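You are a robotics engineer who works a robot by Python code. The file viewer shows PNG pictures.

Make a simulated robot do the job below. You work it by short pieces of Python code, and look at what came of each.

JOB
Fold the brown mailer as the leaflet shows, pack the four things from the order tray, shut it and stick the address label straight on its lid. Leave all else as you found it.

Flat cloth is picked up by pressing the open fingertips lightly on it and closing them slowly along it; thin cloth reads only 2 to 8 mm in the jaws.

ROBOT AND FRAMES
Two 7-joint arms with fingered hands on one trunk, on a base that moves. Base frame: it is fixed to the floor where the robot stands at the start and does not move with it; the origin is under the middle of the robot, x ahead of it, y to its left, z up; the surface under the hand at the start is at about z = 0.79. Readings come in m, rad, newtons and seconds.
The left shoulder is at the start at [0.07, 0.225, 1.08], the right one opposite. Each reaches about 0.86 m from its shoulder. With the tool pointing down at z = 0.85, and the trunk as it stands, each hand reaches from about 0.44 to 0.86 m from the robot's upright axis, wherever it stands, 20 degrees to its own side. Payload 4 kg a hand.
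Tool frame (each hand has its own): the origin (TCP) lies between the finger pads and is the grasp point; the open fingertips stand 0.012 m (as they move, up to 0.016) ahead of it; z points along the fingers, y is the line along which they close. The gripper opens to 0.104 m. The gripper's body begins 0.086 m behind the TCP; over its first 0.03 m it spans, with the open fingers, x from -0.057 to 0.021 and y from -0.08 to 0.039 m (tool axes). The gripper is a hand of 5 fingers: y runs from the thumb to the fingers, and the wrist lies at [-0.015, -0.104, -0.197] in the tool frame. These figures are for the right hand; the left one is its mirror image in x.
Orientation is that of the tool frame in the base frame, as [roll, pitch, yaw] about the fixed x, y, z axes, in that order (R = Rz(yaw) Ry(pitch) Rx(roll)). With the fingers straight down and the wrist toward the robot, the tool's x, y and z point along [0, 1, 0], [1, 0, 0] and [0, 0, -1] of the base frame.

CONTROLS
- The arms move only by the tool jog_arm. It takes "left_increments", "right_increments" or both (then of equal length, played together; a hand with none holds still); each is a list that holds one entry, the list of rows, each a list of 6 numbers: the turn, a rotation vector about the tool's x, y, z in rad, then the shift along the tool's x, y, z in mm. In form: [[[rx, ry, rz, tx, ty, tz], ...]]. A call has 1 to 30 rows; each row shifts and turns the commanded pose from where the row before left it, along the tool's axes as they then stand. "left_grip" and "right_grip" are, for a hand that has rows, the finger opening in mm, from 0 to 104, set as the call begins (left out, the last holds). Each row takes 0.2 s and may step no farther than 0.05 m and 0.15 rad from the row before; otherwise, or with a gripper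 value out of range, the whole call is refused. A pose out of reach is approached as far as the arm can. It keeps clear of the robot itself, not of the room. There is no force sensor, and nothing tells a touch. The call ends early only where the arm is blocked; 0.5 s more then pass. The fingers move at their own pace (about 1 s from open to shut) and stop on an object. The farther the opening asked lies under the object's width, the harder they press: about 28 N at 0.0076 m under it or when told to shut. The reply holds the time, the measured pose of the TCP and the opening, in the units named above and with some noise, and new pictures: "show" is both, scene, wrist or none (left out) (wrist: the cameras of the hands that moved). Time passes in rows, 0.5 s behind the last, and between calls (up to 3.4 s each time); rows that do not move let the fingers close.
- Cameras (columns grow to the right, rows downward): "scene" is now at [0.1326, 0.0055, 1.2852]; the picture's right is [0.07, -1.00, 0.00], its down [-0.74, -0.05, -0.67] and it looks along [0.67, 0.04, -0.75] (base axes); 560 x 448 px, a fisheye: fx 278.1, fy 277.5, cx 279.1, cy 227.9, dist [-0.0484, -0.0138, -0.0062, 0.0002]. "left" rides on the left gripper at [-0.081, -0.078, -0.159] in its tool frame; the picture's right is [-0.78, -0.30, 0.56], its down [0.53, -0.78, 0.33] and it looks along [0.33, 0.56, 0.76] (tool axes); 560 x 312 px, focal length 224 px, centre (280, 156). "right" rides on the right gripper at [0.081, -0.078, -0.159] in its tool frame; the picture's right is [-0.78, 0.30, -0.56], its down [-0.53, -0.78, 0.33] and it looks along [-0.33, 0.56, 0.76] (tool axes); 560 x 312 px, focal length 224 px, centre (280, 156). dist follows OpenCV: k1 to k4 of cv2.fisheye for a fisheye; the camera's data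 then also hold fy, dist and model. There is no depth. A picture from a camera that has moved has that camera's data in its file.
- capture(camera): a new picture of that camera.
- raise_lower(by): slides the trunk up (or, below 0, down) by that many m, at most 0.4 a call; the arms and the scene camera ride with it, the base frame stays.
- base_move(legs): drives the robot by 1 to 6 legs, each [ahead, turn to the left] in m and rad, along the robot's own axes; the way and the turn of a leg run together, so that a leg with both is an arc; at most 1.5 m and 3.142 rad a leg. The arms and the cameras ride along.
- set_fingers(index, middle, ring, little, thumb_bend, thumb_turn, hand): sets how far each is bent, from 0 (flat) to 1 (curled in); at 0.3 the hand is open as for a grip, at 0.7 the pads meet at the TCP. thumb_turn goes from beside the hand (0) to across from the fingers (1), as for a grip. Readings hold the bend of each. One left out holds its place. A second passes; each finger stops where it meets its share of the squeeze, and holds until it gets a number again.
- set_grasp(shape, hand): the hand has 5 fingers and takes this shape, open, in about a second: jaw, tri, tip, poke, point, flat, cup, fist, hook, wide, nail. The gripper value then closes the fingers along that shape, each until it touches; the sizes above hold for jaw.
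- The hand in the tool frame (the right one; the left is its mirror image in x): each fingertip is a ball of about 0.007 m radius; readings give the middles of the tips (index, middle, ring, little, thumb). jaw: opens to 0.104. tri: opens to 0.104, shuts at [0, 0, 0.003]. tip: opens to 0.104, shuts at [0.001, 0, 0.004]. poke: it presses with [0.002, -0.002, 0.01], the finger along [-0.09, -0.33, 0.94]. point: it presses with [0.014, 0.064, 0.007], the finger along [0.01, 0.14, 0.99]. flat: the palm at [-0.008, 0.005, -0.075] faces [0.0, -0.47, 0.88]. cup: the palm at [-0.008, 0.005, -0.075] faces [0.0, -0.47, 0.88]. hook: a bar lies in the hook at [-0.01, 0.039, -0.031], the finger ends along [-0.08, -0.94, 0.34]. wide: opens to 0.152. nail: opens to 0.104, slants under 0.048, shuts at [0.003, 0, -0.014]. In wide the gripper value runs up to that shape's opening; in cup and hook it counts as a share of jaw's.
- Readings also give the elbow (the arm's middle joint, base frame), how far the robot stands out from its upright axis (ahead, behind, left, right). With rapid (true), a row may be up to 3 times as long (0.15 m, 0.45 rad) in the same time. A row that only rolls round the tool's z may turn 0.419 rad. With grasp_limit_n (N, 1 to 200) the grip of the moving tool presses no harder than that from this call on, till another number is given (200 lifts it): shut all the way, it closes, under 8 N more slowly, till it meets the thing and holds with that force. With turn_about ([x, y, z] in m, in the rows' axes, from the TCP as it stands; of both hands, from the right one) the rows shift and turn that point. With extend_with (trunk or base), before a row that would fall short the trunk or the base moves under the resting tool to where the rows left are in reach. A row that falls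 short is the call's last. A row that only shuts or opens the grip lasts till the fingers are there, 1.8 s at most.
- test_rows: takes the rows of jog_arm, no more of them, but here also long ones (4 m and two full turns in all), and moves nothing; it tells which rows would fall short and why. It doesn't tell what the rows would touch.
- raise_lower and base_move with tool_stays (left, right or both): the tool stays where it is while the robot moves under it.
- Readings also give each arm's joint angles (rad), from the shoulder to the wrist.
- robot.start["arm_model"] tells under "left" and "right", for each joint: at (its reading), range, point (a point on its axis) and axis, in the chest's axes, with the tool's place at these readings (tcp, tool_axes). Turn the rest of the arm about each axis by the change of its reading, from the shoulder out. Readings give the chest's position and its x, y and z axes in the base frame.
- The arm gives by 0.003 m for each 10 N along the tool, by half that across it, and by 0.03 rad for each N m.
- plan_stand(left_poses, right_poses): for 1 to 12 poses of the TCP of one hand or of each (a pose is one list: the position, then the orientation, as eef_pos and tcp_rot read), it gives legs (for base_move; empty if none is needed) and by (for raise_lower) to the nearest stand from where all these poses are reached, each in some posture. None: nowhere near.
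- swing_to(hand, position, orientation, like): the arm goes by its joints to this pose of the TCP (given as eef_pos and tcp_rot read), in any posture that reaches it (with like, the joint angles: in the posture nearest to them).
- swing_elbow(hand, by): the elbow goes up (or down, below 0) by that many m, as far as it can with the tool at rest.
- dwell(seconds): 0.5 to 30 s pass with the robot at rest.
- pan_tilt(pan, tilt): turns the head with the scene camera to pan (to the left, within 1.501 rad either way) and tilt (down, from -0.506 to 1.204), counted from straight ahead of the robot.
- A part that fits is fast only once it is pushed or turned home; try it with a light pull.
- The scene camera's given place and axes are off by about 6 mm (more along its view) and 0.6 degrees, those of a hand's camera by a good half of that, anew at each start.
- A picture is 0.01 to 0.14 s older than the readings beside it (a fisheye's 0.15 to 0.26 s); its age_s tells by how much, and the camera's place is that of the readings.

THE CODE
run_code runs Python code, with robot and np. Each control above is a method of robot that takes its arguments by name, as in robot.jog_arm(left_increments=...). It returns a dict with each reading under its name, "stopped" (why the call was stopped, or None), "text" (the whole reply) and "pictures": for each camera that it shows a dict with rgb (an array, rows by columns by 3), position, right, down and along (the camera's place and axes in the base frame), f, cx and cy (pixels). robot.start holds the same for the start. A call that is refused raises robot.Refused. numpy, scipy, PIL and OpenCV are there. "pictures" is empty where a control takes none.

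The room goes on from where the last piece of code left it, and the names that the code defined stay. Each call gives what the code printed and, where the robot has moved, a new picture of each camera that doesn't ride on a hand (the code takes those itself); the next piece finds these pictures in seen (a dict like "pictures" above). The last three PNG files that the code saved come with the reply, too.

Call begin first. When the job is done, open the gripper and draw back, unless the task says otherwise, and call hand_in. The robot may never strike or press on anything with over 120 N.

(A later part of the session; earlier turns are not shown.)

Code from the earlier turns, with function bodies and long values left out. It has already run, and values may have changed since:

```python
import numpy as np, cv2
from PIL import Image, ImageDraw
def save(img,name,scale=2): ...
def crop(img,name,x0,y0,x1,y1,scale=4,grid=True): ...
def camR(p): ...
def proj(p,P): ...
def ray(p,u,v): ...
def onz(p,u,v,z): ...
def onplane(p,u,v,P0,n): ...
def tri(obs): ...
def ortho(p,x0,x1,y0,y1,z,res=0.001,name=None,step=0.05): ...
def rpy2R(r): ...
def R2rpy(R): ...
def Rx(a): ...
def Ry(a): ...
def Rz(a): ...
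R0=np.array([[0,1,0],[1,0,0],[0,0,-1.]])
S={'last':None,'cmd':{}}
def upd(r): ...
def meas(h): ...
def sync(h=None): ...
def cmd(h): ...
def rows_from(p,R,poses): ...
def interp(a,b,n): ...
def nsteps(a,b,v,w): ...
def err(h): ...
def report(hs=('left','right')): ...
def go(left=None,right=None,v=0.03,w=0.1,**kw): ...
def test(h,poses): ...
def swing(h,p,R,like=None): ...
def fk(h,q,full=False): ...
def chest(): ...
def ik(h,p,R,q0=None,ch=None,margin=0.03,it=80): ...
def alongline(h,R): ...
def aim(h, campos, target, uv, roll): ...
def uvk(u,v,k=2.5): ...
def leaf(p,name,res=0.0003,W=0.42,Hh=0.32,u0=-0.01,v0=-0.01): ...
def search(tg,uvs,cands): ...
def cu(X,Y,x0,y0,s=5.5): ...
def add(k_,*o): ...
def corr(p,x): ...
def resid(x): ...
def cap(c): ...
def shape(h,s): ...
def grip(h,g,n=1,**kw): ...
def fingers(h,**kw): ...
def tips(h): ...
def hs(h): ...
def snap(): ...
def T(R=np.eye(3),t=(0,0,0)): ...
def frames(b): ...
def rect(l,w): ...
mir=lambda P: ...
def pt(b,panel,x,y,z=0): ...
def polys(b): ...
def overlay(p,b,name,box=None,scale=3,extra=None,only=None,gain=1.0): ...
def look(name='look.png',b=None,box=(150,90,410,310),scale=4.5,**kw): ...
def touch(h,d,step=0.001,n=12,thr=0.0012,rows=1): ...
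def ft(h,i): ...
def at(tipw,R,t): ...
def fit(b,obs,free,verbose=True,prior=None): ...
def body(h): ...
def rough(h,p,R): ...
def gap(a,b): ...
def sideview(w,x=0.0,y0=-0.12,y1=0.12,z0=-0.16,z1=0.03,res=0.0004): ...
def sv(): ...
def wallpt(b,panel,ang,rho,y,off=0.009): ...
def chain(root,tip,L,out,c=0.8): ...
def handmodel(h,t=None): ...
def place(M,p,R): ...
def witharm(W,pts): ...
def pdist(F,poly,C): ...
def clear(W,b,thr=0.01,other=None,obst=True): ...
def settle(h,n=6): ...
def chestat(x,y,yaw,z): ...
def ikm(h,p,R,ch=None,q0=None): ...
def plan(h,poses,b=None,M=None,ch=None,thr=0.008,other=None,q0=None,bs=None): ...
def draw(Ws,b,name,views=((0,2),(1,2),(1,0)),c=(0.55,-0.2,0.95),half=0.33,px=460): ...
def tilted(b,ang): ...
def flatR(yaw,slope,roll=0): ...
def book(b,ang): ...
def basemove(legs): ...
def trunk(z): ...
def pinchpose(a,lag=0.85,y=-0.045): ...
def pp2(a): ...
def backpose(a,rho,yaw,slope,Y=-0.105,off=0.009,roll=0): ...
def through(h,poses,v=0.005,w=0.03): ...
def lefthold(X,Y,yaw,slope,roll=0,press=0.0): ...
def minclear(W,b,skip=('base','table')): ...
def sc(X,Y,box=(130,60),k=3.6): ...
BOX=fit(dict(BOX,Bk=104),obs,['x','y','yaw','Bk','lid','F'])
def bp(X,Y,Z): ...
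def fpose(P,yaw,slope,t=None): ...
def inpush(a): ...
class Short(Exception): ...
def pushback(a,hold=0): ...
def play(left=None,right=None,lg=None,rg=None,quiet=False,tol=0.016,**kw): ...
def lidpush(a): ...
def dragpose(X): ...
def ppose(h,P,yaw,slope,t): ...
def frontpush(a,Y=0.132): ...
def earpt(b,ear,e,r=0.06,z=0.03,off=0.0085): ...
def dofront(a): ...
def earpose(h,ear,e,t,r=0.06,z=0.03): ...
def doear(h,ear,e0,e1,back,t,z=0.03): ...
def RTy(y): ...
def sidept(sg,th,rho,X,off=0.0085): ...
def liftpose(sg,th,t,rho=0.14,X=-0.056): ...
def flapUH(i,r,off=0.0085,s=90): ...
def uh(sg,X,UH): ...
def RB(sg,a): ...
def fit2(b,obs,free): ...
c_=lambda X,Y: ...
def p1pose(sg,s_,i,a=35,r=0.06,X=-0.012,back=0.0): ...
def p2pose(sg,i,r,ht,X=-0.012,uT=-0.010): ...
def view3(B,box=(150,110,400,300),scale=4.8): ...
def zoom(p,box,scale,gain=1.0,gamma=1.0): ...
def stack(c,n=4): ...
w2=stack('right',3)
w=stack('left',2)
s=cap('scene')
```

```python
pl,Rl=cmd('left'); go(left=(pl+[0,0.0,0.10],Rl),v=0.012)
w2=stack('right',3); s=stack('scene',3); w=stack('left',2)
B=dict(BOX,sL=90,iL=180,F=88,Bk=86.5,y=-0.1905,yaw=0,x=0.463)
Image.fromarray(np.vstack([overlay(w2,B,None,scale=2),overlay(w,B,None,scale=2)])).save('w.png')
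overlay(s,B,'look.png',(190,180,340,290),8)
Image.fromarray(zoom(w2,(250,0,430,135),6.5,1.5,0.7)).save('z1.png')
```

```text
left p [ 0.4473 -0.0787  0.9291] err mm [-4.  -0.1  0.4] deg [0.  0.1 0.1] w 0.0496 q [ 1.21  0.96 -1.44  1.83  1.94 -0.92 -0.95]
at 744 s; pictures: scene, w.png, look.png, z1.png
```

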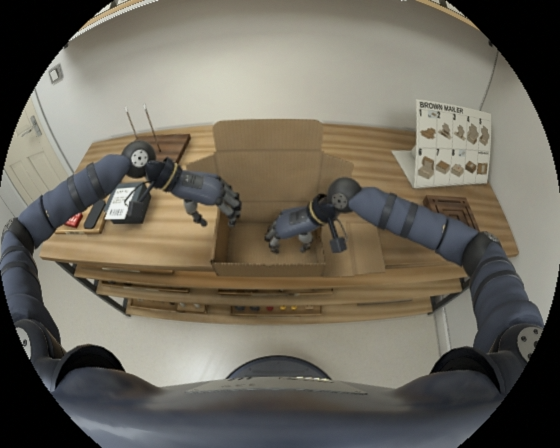

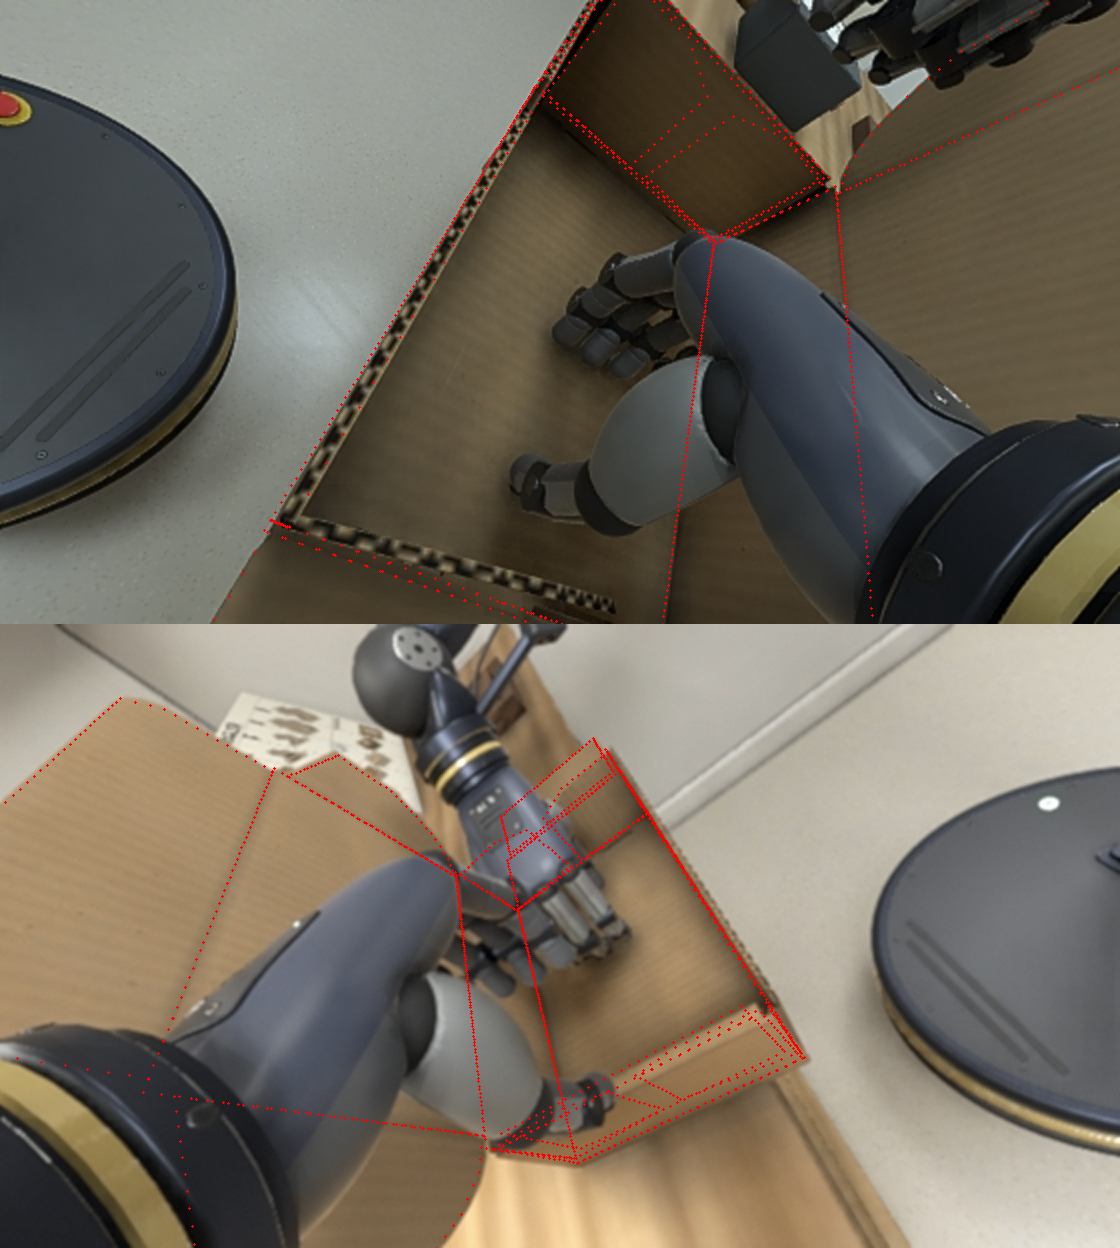

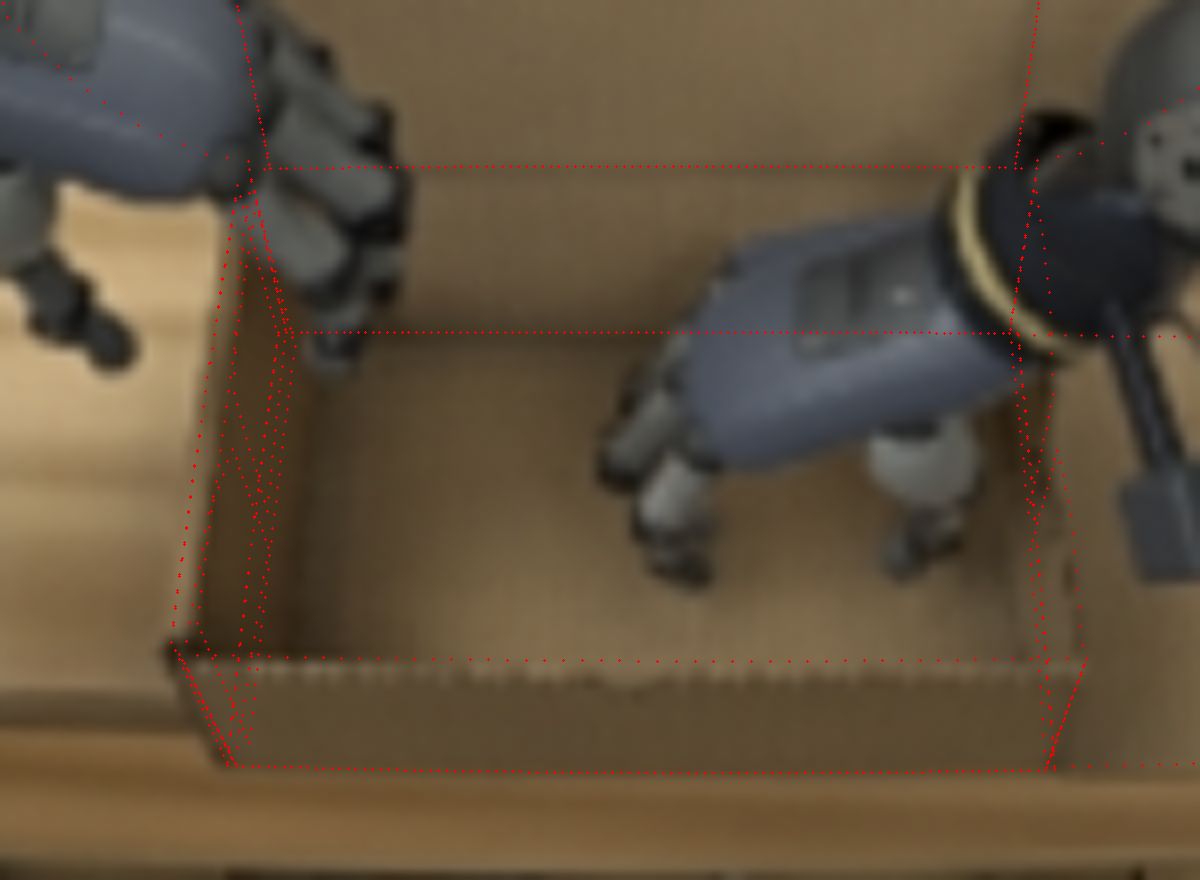

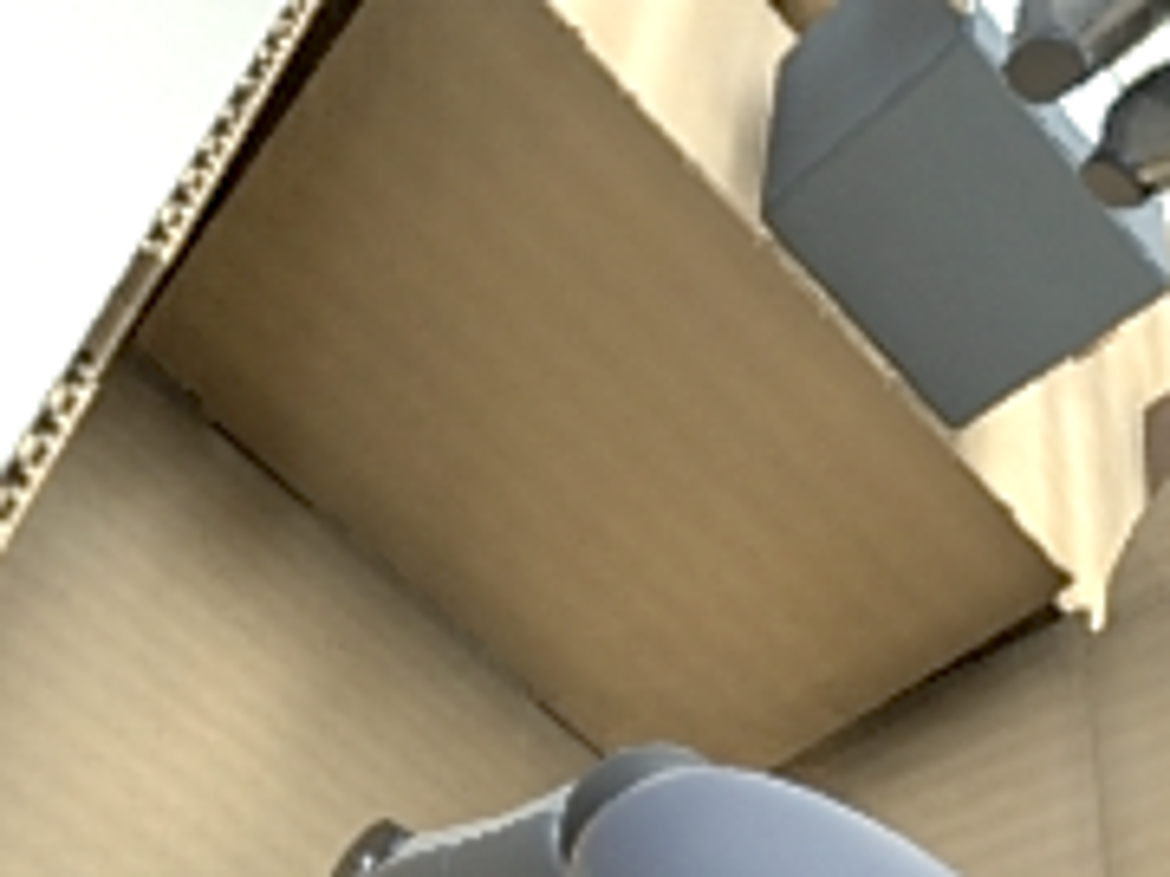

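```python
def tobox(P,b): 
    return (np.linalg.inv(frames(b)['base'])@np.r_[P,1])[:3]
for X,Y in ((212,422),(310,508),(540,703),(598,752)):
    u,v=cu(X,Y,250,0,6.5); P=onz(w2,u,v,0.7925); print(np.round(P,4),np.round(tobox(P,B),4))
for X,Y in ((290,640),(300,500),(1072,560),(1075,600)):
    u,v=cu(X,Y,190,180,8); P=onz(s,u,v,0.7925); print('scene',np.round(P,4),np.round(tobox(P,B),4))
Image.fromarray(zoom(w2,(200,240,360,312),7,1.5,0.7)).save('z1.png')
for X,Y in ((535,609),(575,622)):
    P=onz(w2,X/2,Y/2,0.7925); print('right slot',np.round(tobox(P,B),4))
```

```text
[ 0.4088 -0.0791  0.7925] [-0.0542  0.1114  0.001 ]
[ 0.4333 -0.0795  0.7925] [-0.0297  0.111   0.001 ]
[ 0.4968 -0.0789  0.7925] [0.0338 0.1116 0.001 ]
[ 0.5144 -0.0786  0.7925] [0.0514 0.1119 0.001 ]
scene [ 0.4249 -0.0791  0.7925] [-0.0381  0.1114  0.001 ]
scene [ 0.4768 -0.0775  0.7925] [0.0138 0.113  0.001 ]
scene [ 0.4546 -0.3296  0.7925] [-0.0084 -0.1391  0.001 ]
scene [ 0.4399 -0.3294  0.7925] [-0.0231 -0.1389  0.001 ]
right slot [ 0.0155 -0.1237  0.001 ]
right slot [ 0.0349 -0.1232  0.001 ]
at 744 s; pictures: z1.png
```

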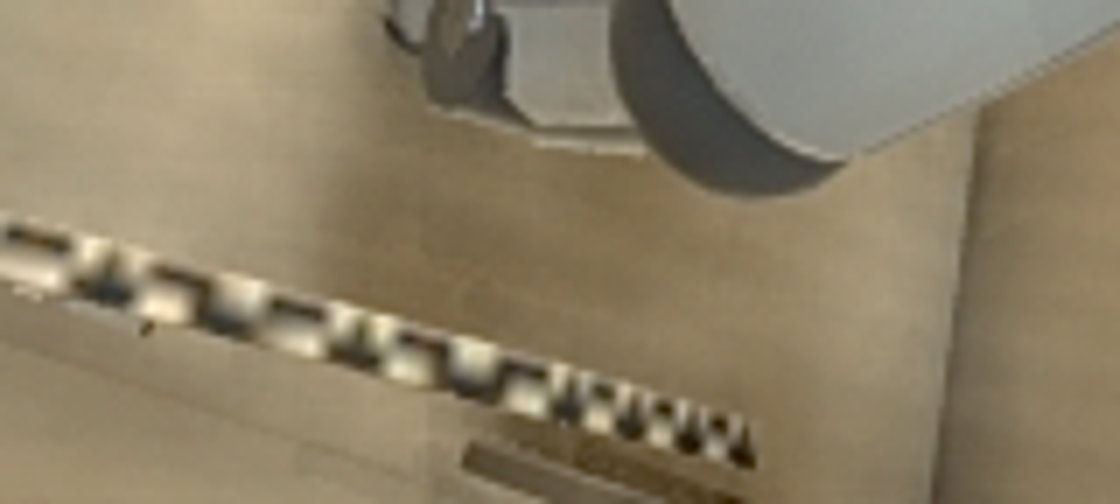

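```python
BOX.update(x=0.463,y=-0.1905,yaw=0,F=88,Bk=86.5,sL=90,iL=174)
MJ50=handmodel('left')
P1=(bp(-0.014,0.1215,0.12),RB(1,0)); P2=(bp(-0.014,0.1215,0.023),RB(1,0))
plan('left',[P1,P2],M=MJ50,thr=0.012)
play(left=through('left',[P1,P2],v=0.01))
grip('left',0,1); upd(robot.dwell(seconds=1.0)); hs('left'); print(np.round(tips('left'),4).tolist()); report()
w2=stack('right',2); w=stack('left',2); s=cap('scene')
Image.fromarray(zoom(w2,(250,0,430,135),6.5,1.5,0.7)).save('z1.png')
Image.fromarray(zoom(w,(180,100,400,300),5,1.0,1.0)).save('z2.png')
overlay(s,dict(BOX,iL=180),'look.png',(190,180,340,290),8)
```

```text
0 [ 0.449 -0.069  0.912] ik 0.0 [ 1.26  0.92 -1.51  1.83  1.81 -0.95 -0.84] []
1 [ 0.449 -0.069  0.814] ik 0.0 [ 1.09  0.85 -1.57  1.68  1.77 -0.81 -0.99] []
left p [ 0.4462 -0.0709  0.814 ] err mm [-2.8 -1.9 -0.5] deg [-0.1 -0.2 -0.2] w 0.0496 q [ 1.09  0.86 -1.56  1.69  1.75 -0.81 -0.98]
jaw 0.0067 [0.71, 0.7, 0.7, 0.71, 0.64, 1.0] 
   [[-0.0057, 0.0069, 0.0028], [0.0114, 0.0067, 0.0021], [0.0272, 0.0069, -0.0003], [0.0427, 0.0084, -0.0112], [-0.0011, -0.0121, 0.0018]]
[[0.4424, -0.0747, 0.8118], [0.4595, -0.0745, 0.8125], [0.4753, -0.0747, 0.8149], [0.4908, -0.0762, 0.8257], [0.447, -0.0557, 0.8128]]
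left p [ 0.4481 -0.0678  0.8146] err mm [-0.9  1.2  0.1] deg [0.1 0.1 0.1] w 0.0067 q [ 1.09  0.86 -1.56  1.69  1.75 -0.82 -0.98]
right p [ 0.4529 -0.2397  0.8045] err mm [2.2 1.4 7.5] deg [ 0.  -0.4 -0.1] w 0.0502 q [ 0.92  0.57 -1.35  1.62  1.4  -0.91 -0.67]
at 751 s; pictures: scene, z1.png, z2.png, look.png
```

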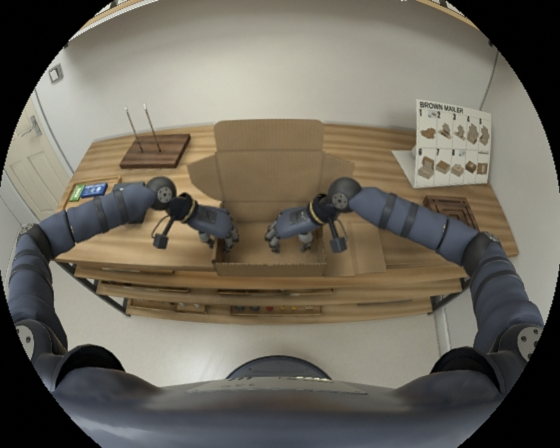

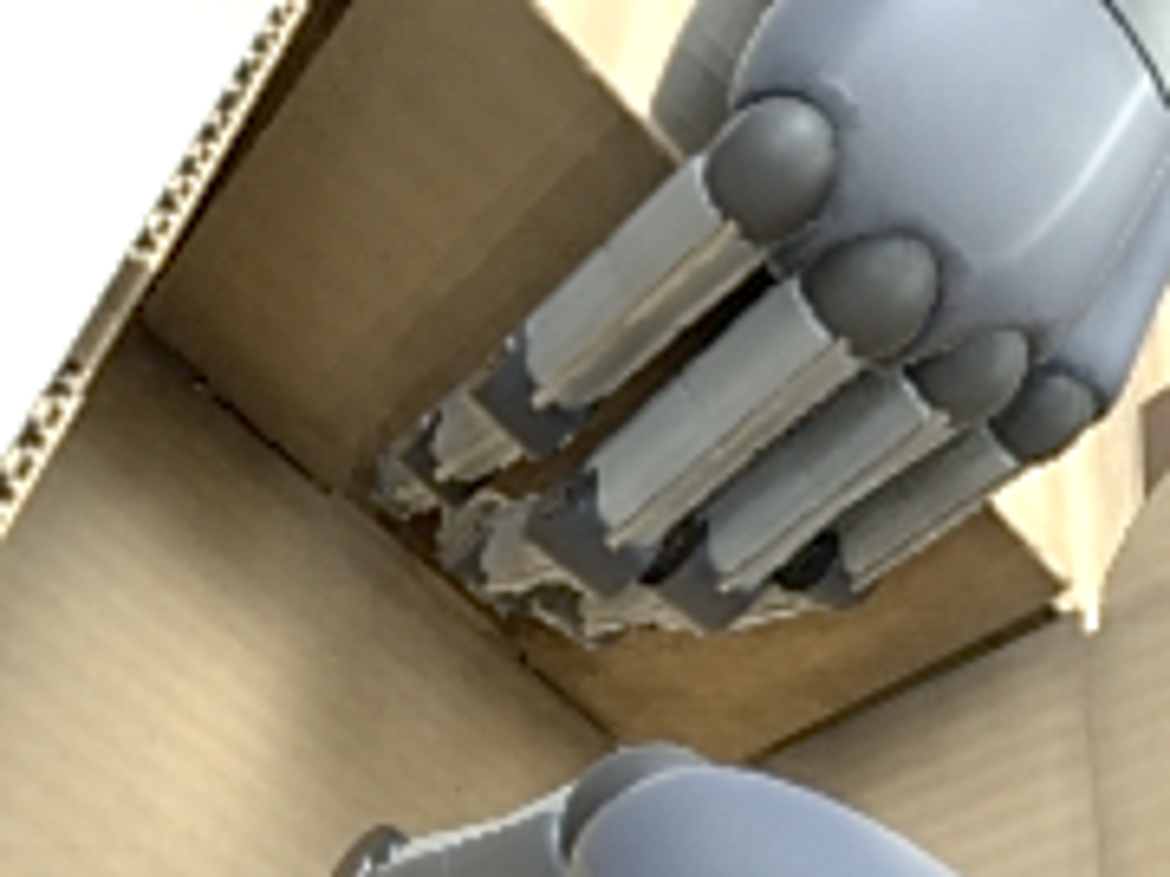

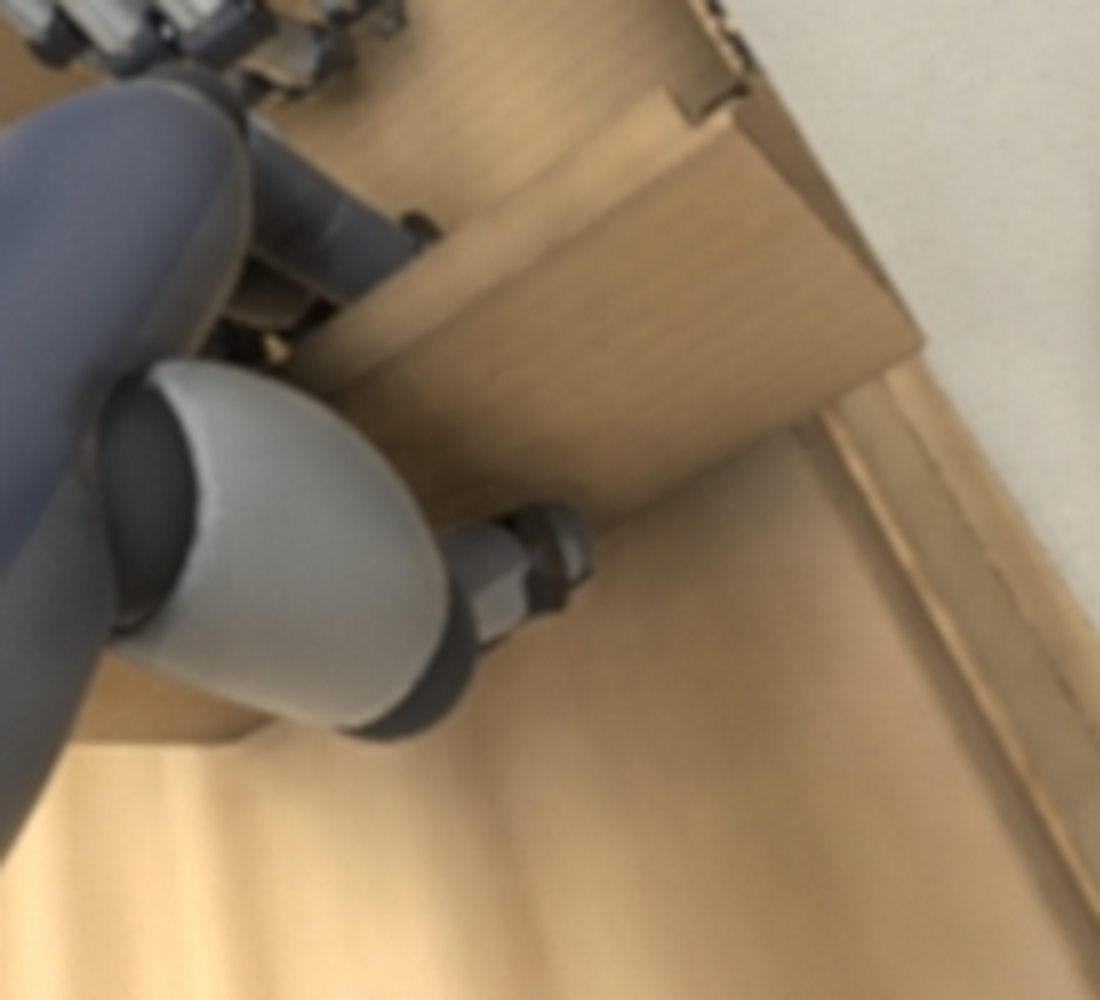

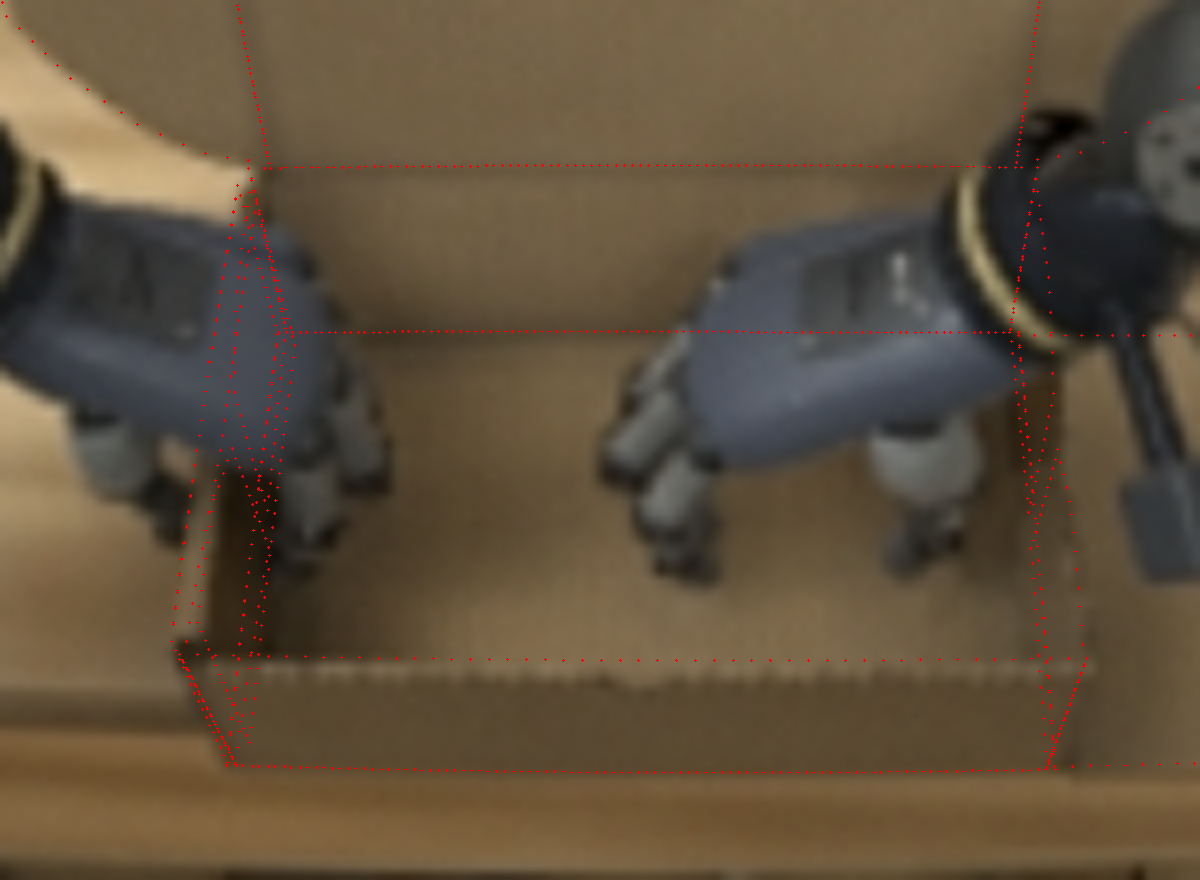

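```python
grip('left',50,1)
go(left=(P1[0]+[0,0.02,0.02],P1[1]),v=0.012)
w2=stack('right',3); s=stack('scene',2)
Image.fromarray(zoom(w2,(250,0,430,135),6.5,1.5,0.7)).save('z1.png')
Image.fromarray(zoom(s,(190,180,340,290),8)).save('look.png')
```

```text
left p [ 0.4474 -0.0487  0.9321] err mm [-1.6  0.3  0.6] deg [ 0.1 -0.1  0.1] w 0.0496 q [ 1.28  0.98 -1.48  1.85  1.85 -1.   -0.87]
at 755 s; pictures: scene, z1.png, look.png
```

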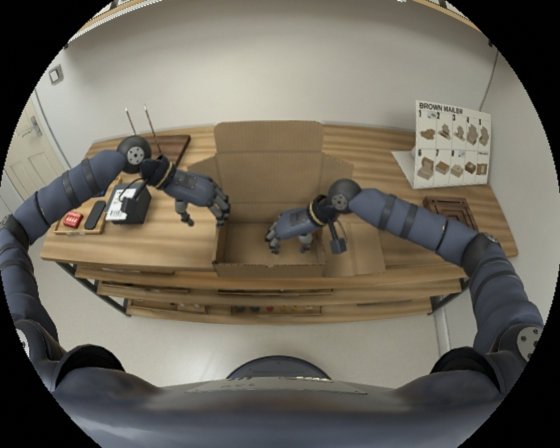

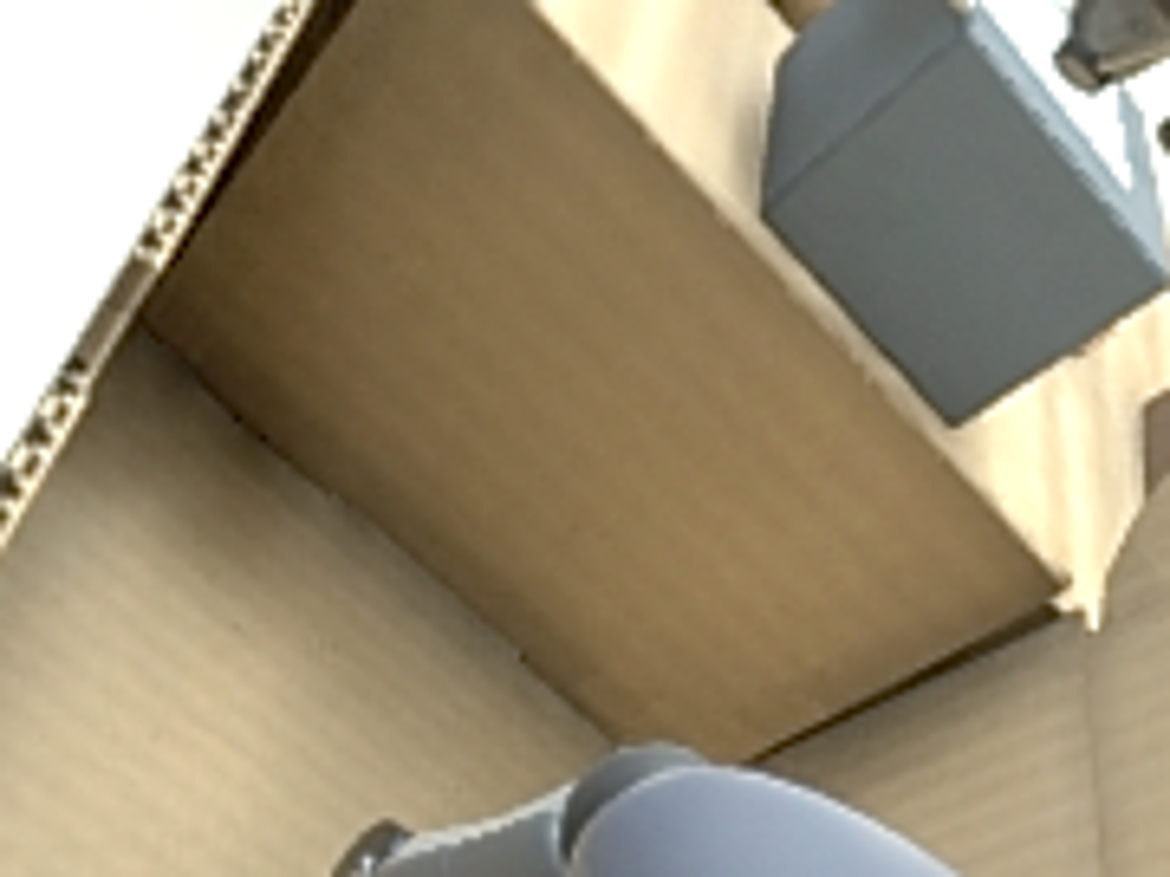

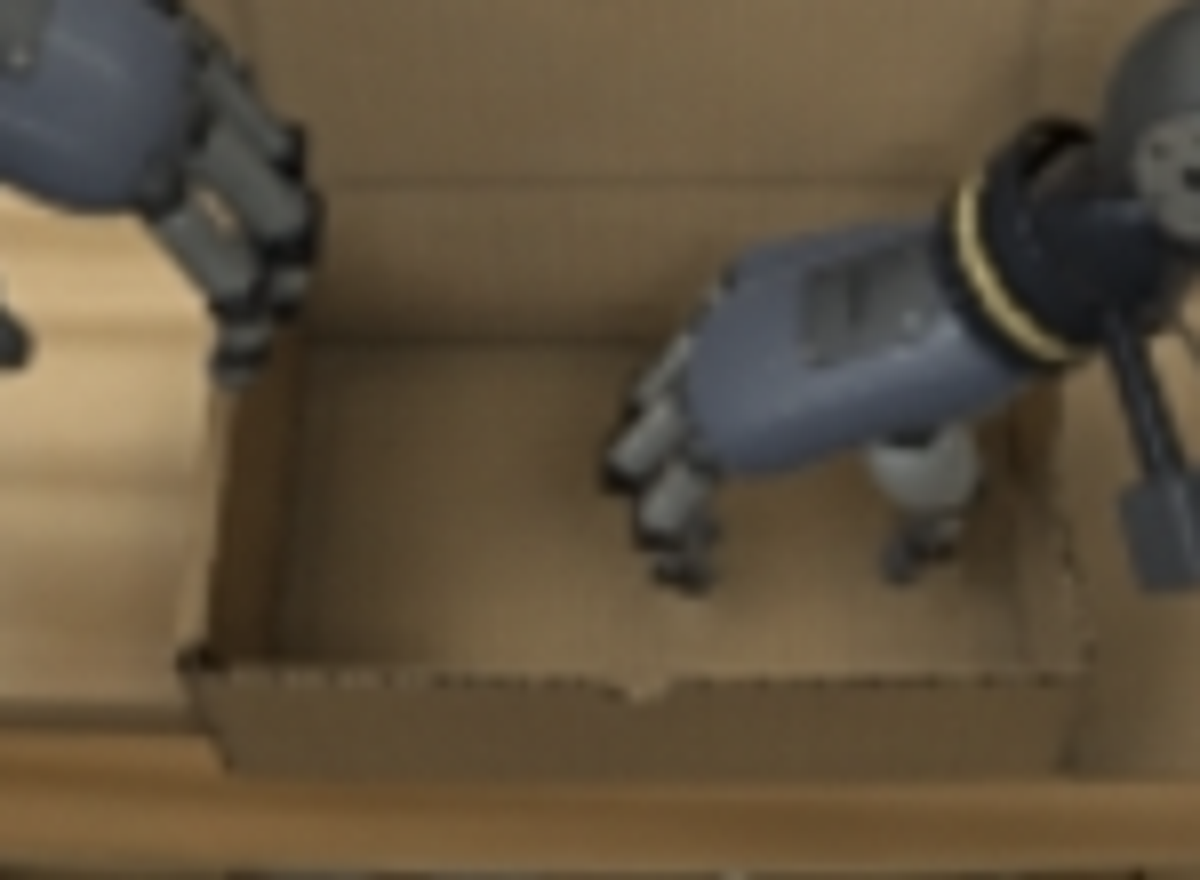

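```python
BOX.update(y=-0.1915,iL=180)
pr,Rr=cmd('right')
psr=[(pr+[0,0,0.14],Rr),(np.array([0.43,-0.42,0.94]),Rr),(np.array([0.40,-0.46,0.88]),Rz(50)@Ry(-10)@R0),(np.array([0.385,-0.46,0.85]),RTy(35))]
plan('right',psr); print(test('right',psr))
play(right=through('right',psr,v=0.02,w=0.08))
H1=(bp(-0.012,0.045,0.14),Rz(-88)@R0); H2=(bp(-0.012,0.045,0.025),Rz(-88)@R0); H3=(np.r_[bp(-0.012,0.045,0)[:2],0.797],Rz(-88)@R0)
plan('left',[H1,H2],thr=0.012)
play(left=through('left',[H1,H2],v=0.012),quiet=True); play(left=through('left',[H3],v=0.004))
shape('right','nail'); grip('right',36,2)
fingers('right',index=0,middle=0,ring=0,little=0); settle('right'); hs('right')
MN_R=handmodel('right'); tnr=np.array(S['last']['right_fingertips'][4]); print(tnr)
w,w2,s=view3(BOX,box=(190,110,440,300))
```

```text
0 [ 0.451 -0.241  0.937] ik 0.0 [ 1.11  0.63 -1.26  1.82  1.51 -1.1  -0.48] []
1 [ 0.43 -0.42  0.94] ik 0.0 [ 1.01  1.1  -1.14  1.9   1.81 -1.14 -0.9 ] []
2 [ 0.4  -0.46  0.88] ik 0.0 [ 0.68  1.43 -1.22  2.14  1.37 -0.39 -0.26] []
3 [ 0.385 -0.46   0.85 ] ik 0.0 [ 0.24  1.42 -0.98  2.22  0.17 -0.31  0.93] []
every row is in reach
right fingertips at the last pose, as now bent (base frame): [[0.409, -0.437, 0.855], [0.419, -0.451, 0.855], [0.428, -0.464, 0.858], [0.436, -0.477, 0.871], [0.361, -0.478, 0.839]]
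right p [ 0.3847 -0.4596  0.8508] err mm [-0.3  0.4  0.8] deg [-0.1 -0.1 -0.1] w 0.0505 q [ 0.26  1.44 -0.99  2.23  0.17 -0.31  0.94]
0 [ 0.451 -0.147  0.932] ik 0.0 [ 1.32  0.76 -1.54  1.85  1.69 -0.92 -0.56] []
1 [ 0.451 -0.147  0.816] ik 0.0 [ 1.13  0.69 -1.61  1.68  1.61 -0.75 -0.71] []
left p [ 0.4487 -0.1482  0.8046] err mm [-2.3 -1.7  7.6] deg [-0.2  0.1  0.1] w 0.0499 q [ 1.1   0.67 -1.61  1.66  1.6  -0.74 -0.73]
fingers 0.1076 [0.01, 0.04, 0.04, 0.03, 0.42, 1.0] 
   [[0.0121, 0.0959, -0.0254], [-0.0105, 0.1006, -0.0158], [-0.0319, 0.0941, -0.0209], [-0.0534, 0.075, -0.0348], [0.002, -0.0257, -0.015]]
[ 0.002  -0.0257 -0.015 ]
at 776 s; pictures: scene, w.png, look.png
```

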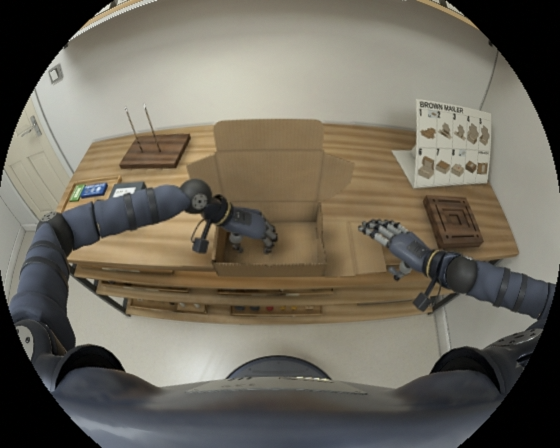

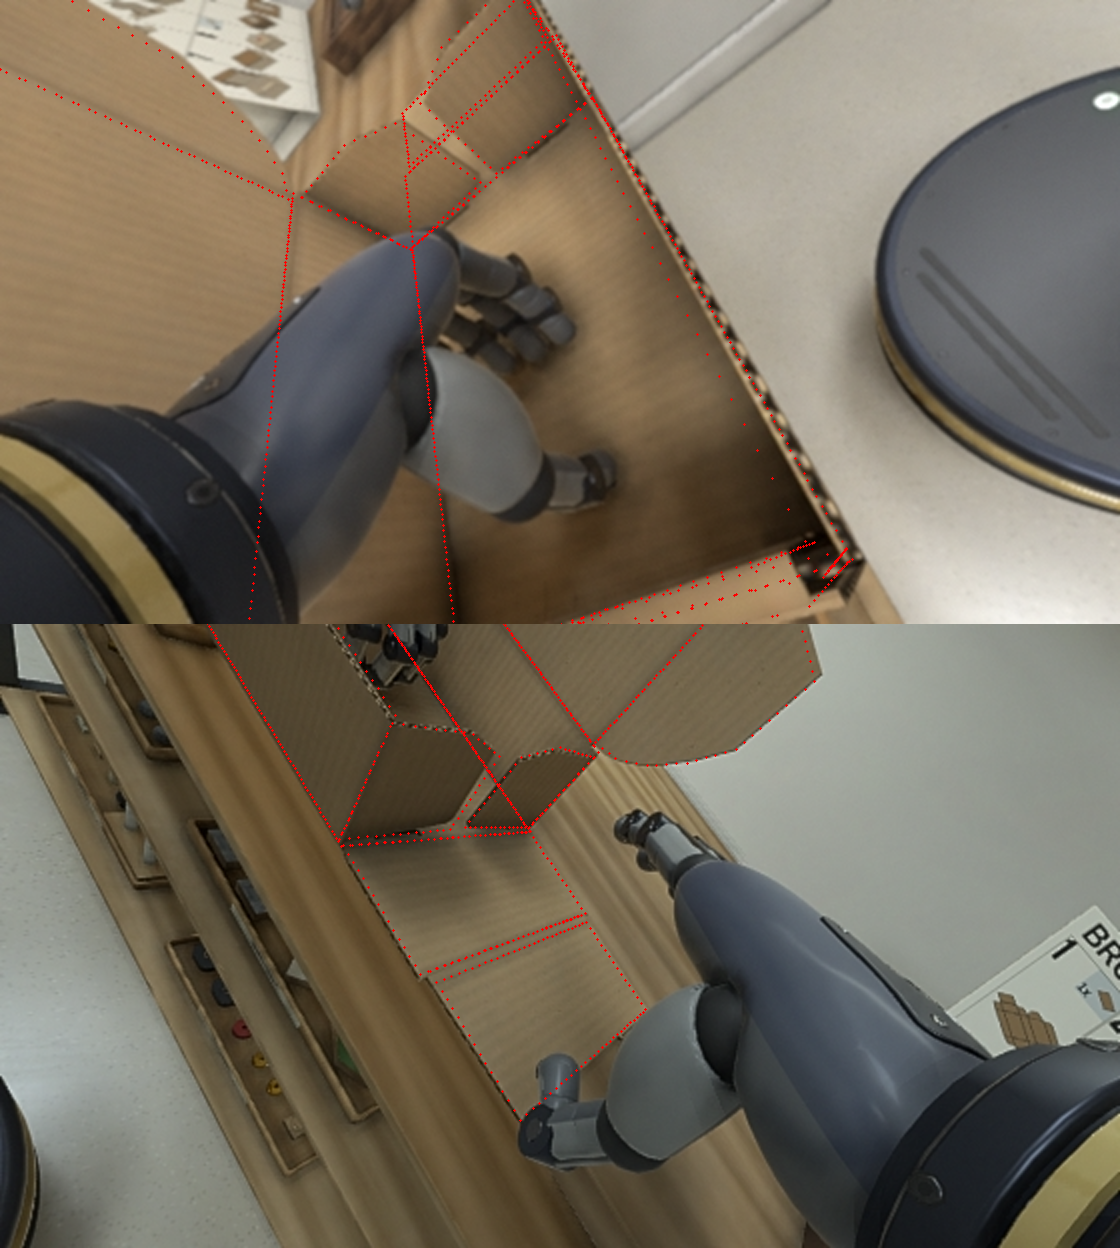

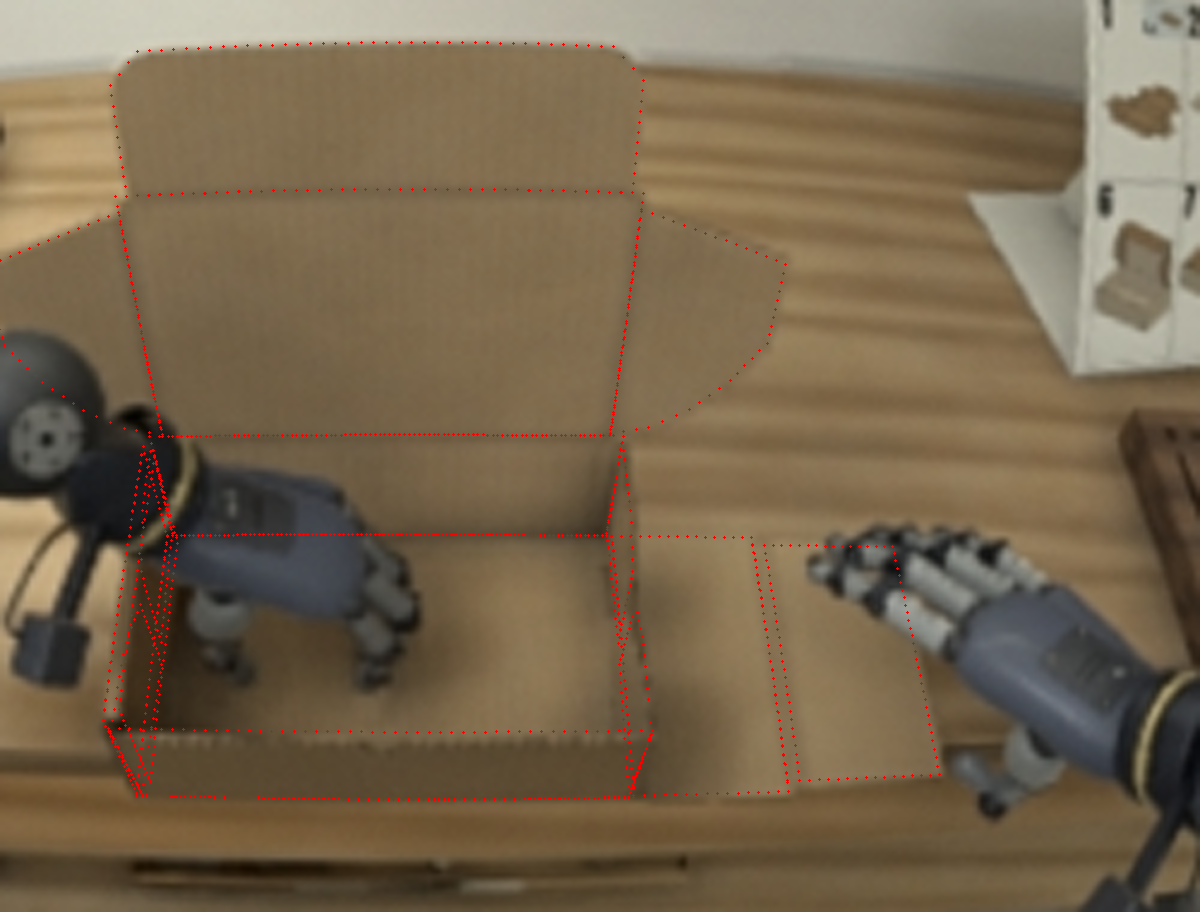

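```python
y0=sidept(-1,0,0.14,-0.065)[1]
pre=[at([0.366,y0-0.01,0.81],RTy(30),tnr),at([0.366,y0-0.01,0.778],RTy(30),tnr),at([0.3935,y0,0.778],RTy(30),tnr)]
ps=[at([0.395,y0,0.778],RTy(30),tnr),at([0.395,y0,0.80],RTy(30),tnr)]+[liftpose(-1,a,tnr,X=-0.058) for a in (12,20,30,38,45)]
ps2=[liftpose(-1,a,tnr,X=-0.056) for a in (52,60,68,76,84,92,100)]
plan('right',pre,M=MN_R); print(test('right',pre+ps+ps2))
play(right=through('right',pre,v=0.008)); print(tips('right')[4])
w=cap('right'); a_=overlay(w,BOX,None,scale=2)
play(right=through('right',ps,v=0.006))
B=dict(BOX,sR=40,iR=12)
w=cap('right'); Image.fromarray(np.vstack([a_,overlay(w,B,None,scale=2)])).save('w.png')
look(box=(190,110,440,300),scale=4.8,b=B)
```

```text
0 [ 0.392 -0.457  0.802] ik 0.0 [ 0.15  1.29 -0.95  2.12 -0.06 -0.37  1.1 ] []
1 [ 0.392 -0.457  0.77 ] ik 0.0 [ 0.1   1.21 -0.94  2.03 -0.14 -0.33  1.11] []
2 [ 0.419 -0.447  0.77 ] ik 0.0 [ 0.25  1.16 -1.04  1.98 -0.01 -0.35  1.02] [(2.5, 'thumbtip', 'table')]
every row is in reach
right fingertips at the last pose, as now bent (base frame): [[0.466, -0.203, 0.972], [0.489, -0.21, 0.965], [0.502, -0.229, 0.968], [0.506, -0.259, 0.977], [0.408, -0.303, 0.931]]
right p [ 0.4219 -0.4454  0.7691] err mm [ 2.5  1.5 -1.1] deg [0.  0.  0.3] w 0.1076 q [ 0.26  1.16 -1.05  1.97  0.   -0.35  1.01]
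[ 0.3961 -0.4581  0.7769]
right p [ 0.4317 -0.4075  0.8776] err mm [2.4 1.6 1. ] deg [ 0.1 -0.4  0.1] w 0.1088 q [ 0.6   1.26 -1.17  2.21  0.47 -0.5   0.71]
at 785 s; pictures: scene, w.png, look.png
```

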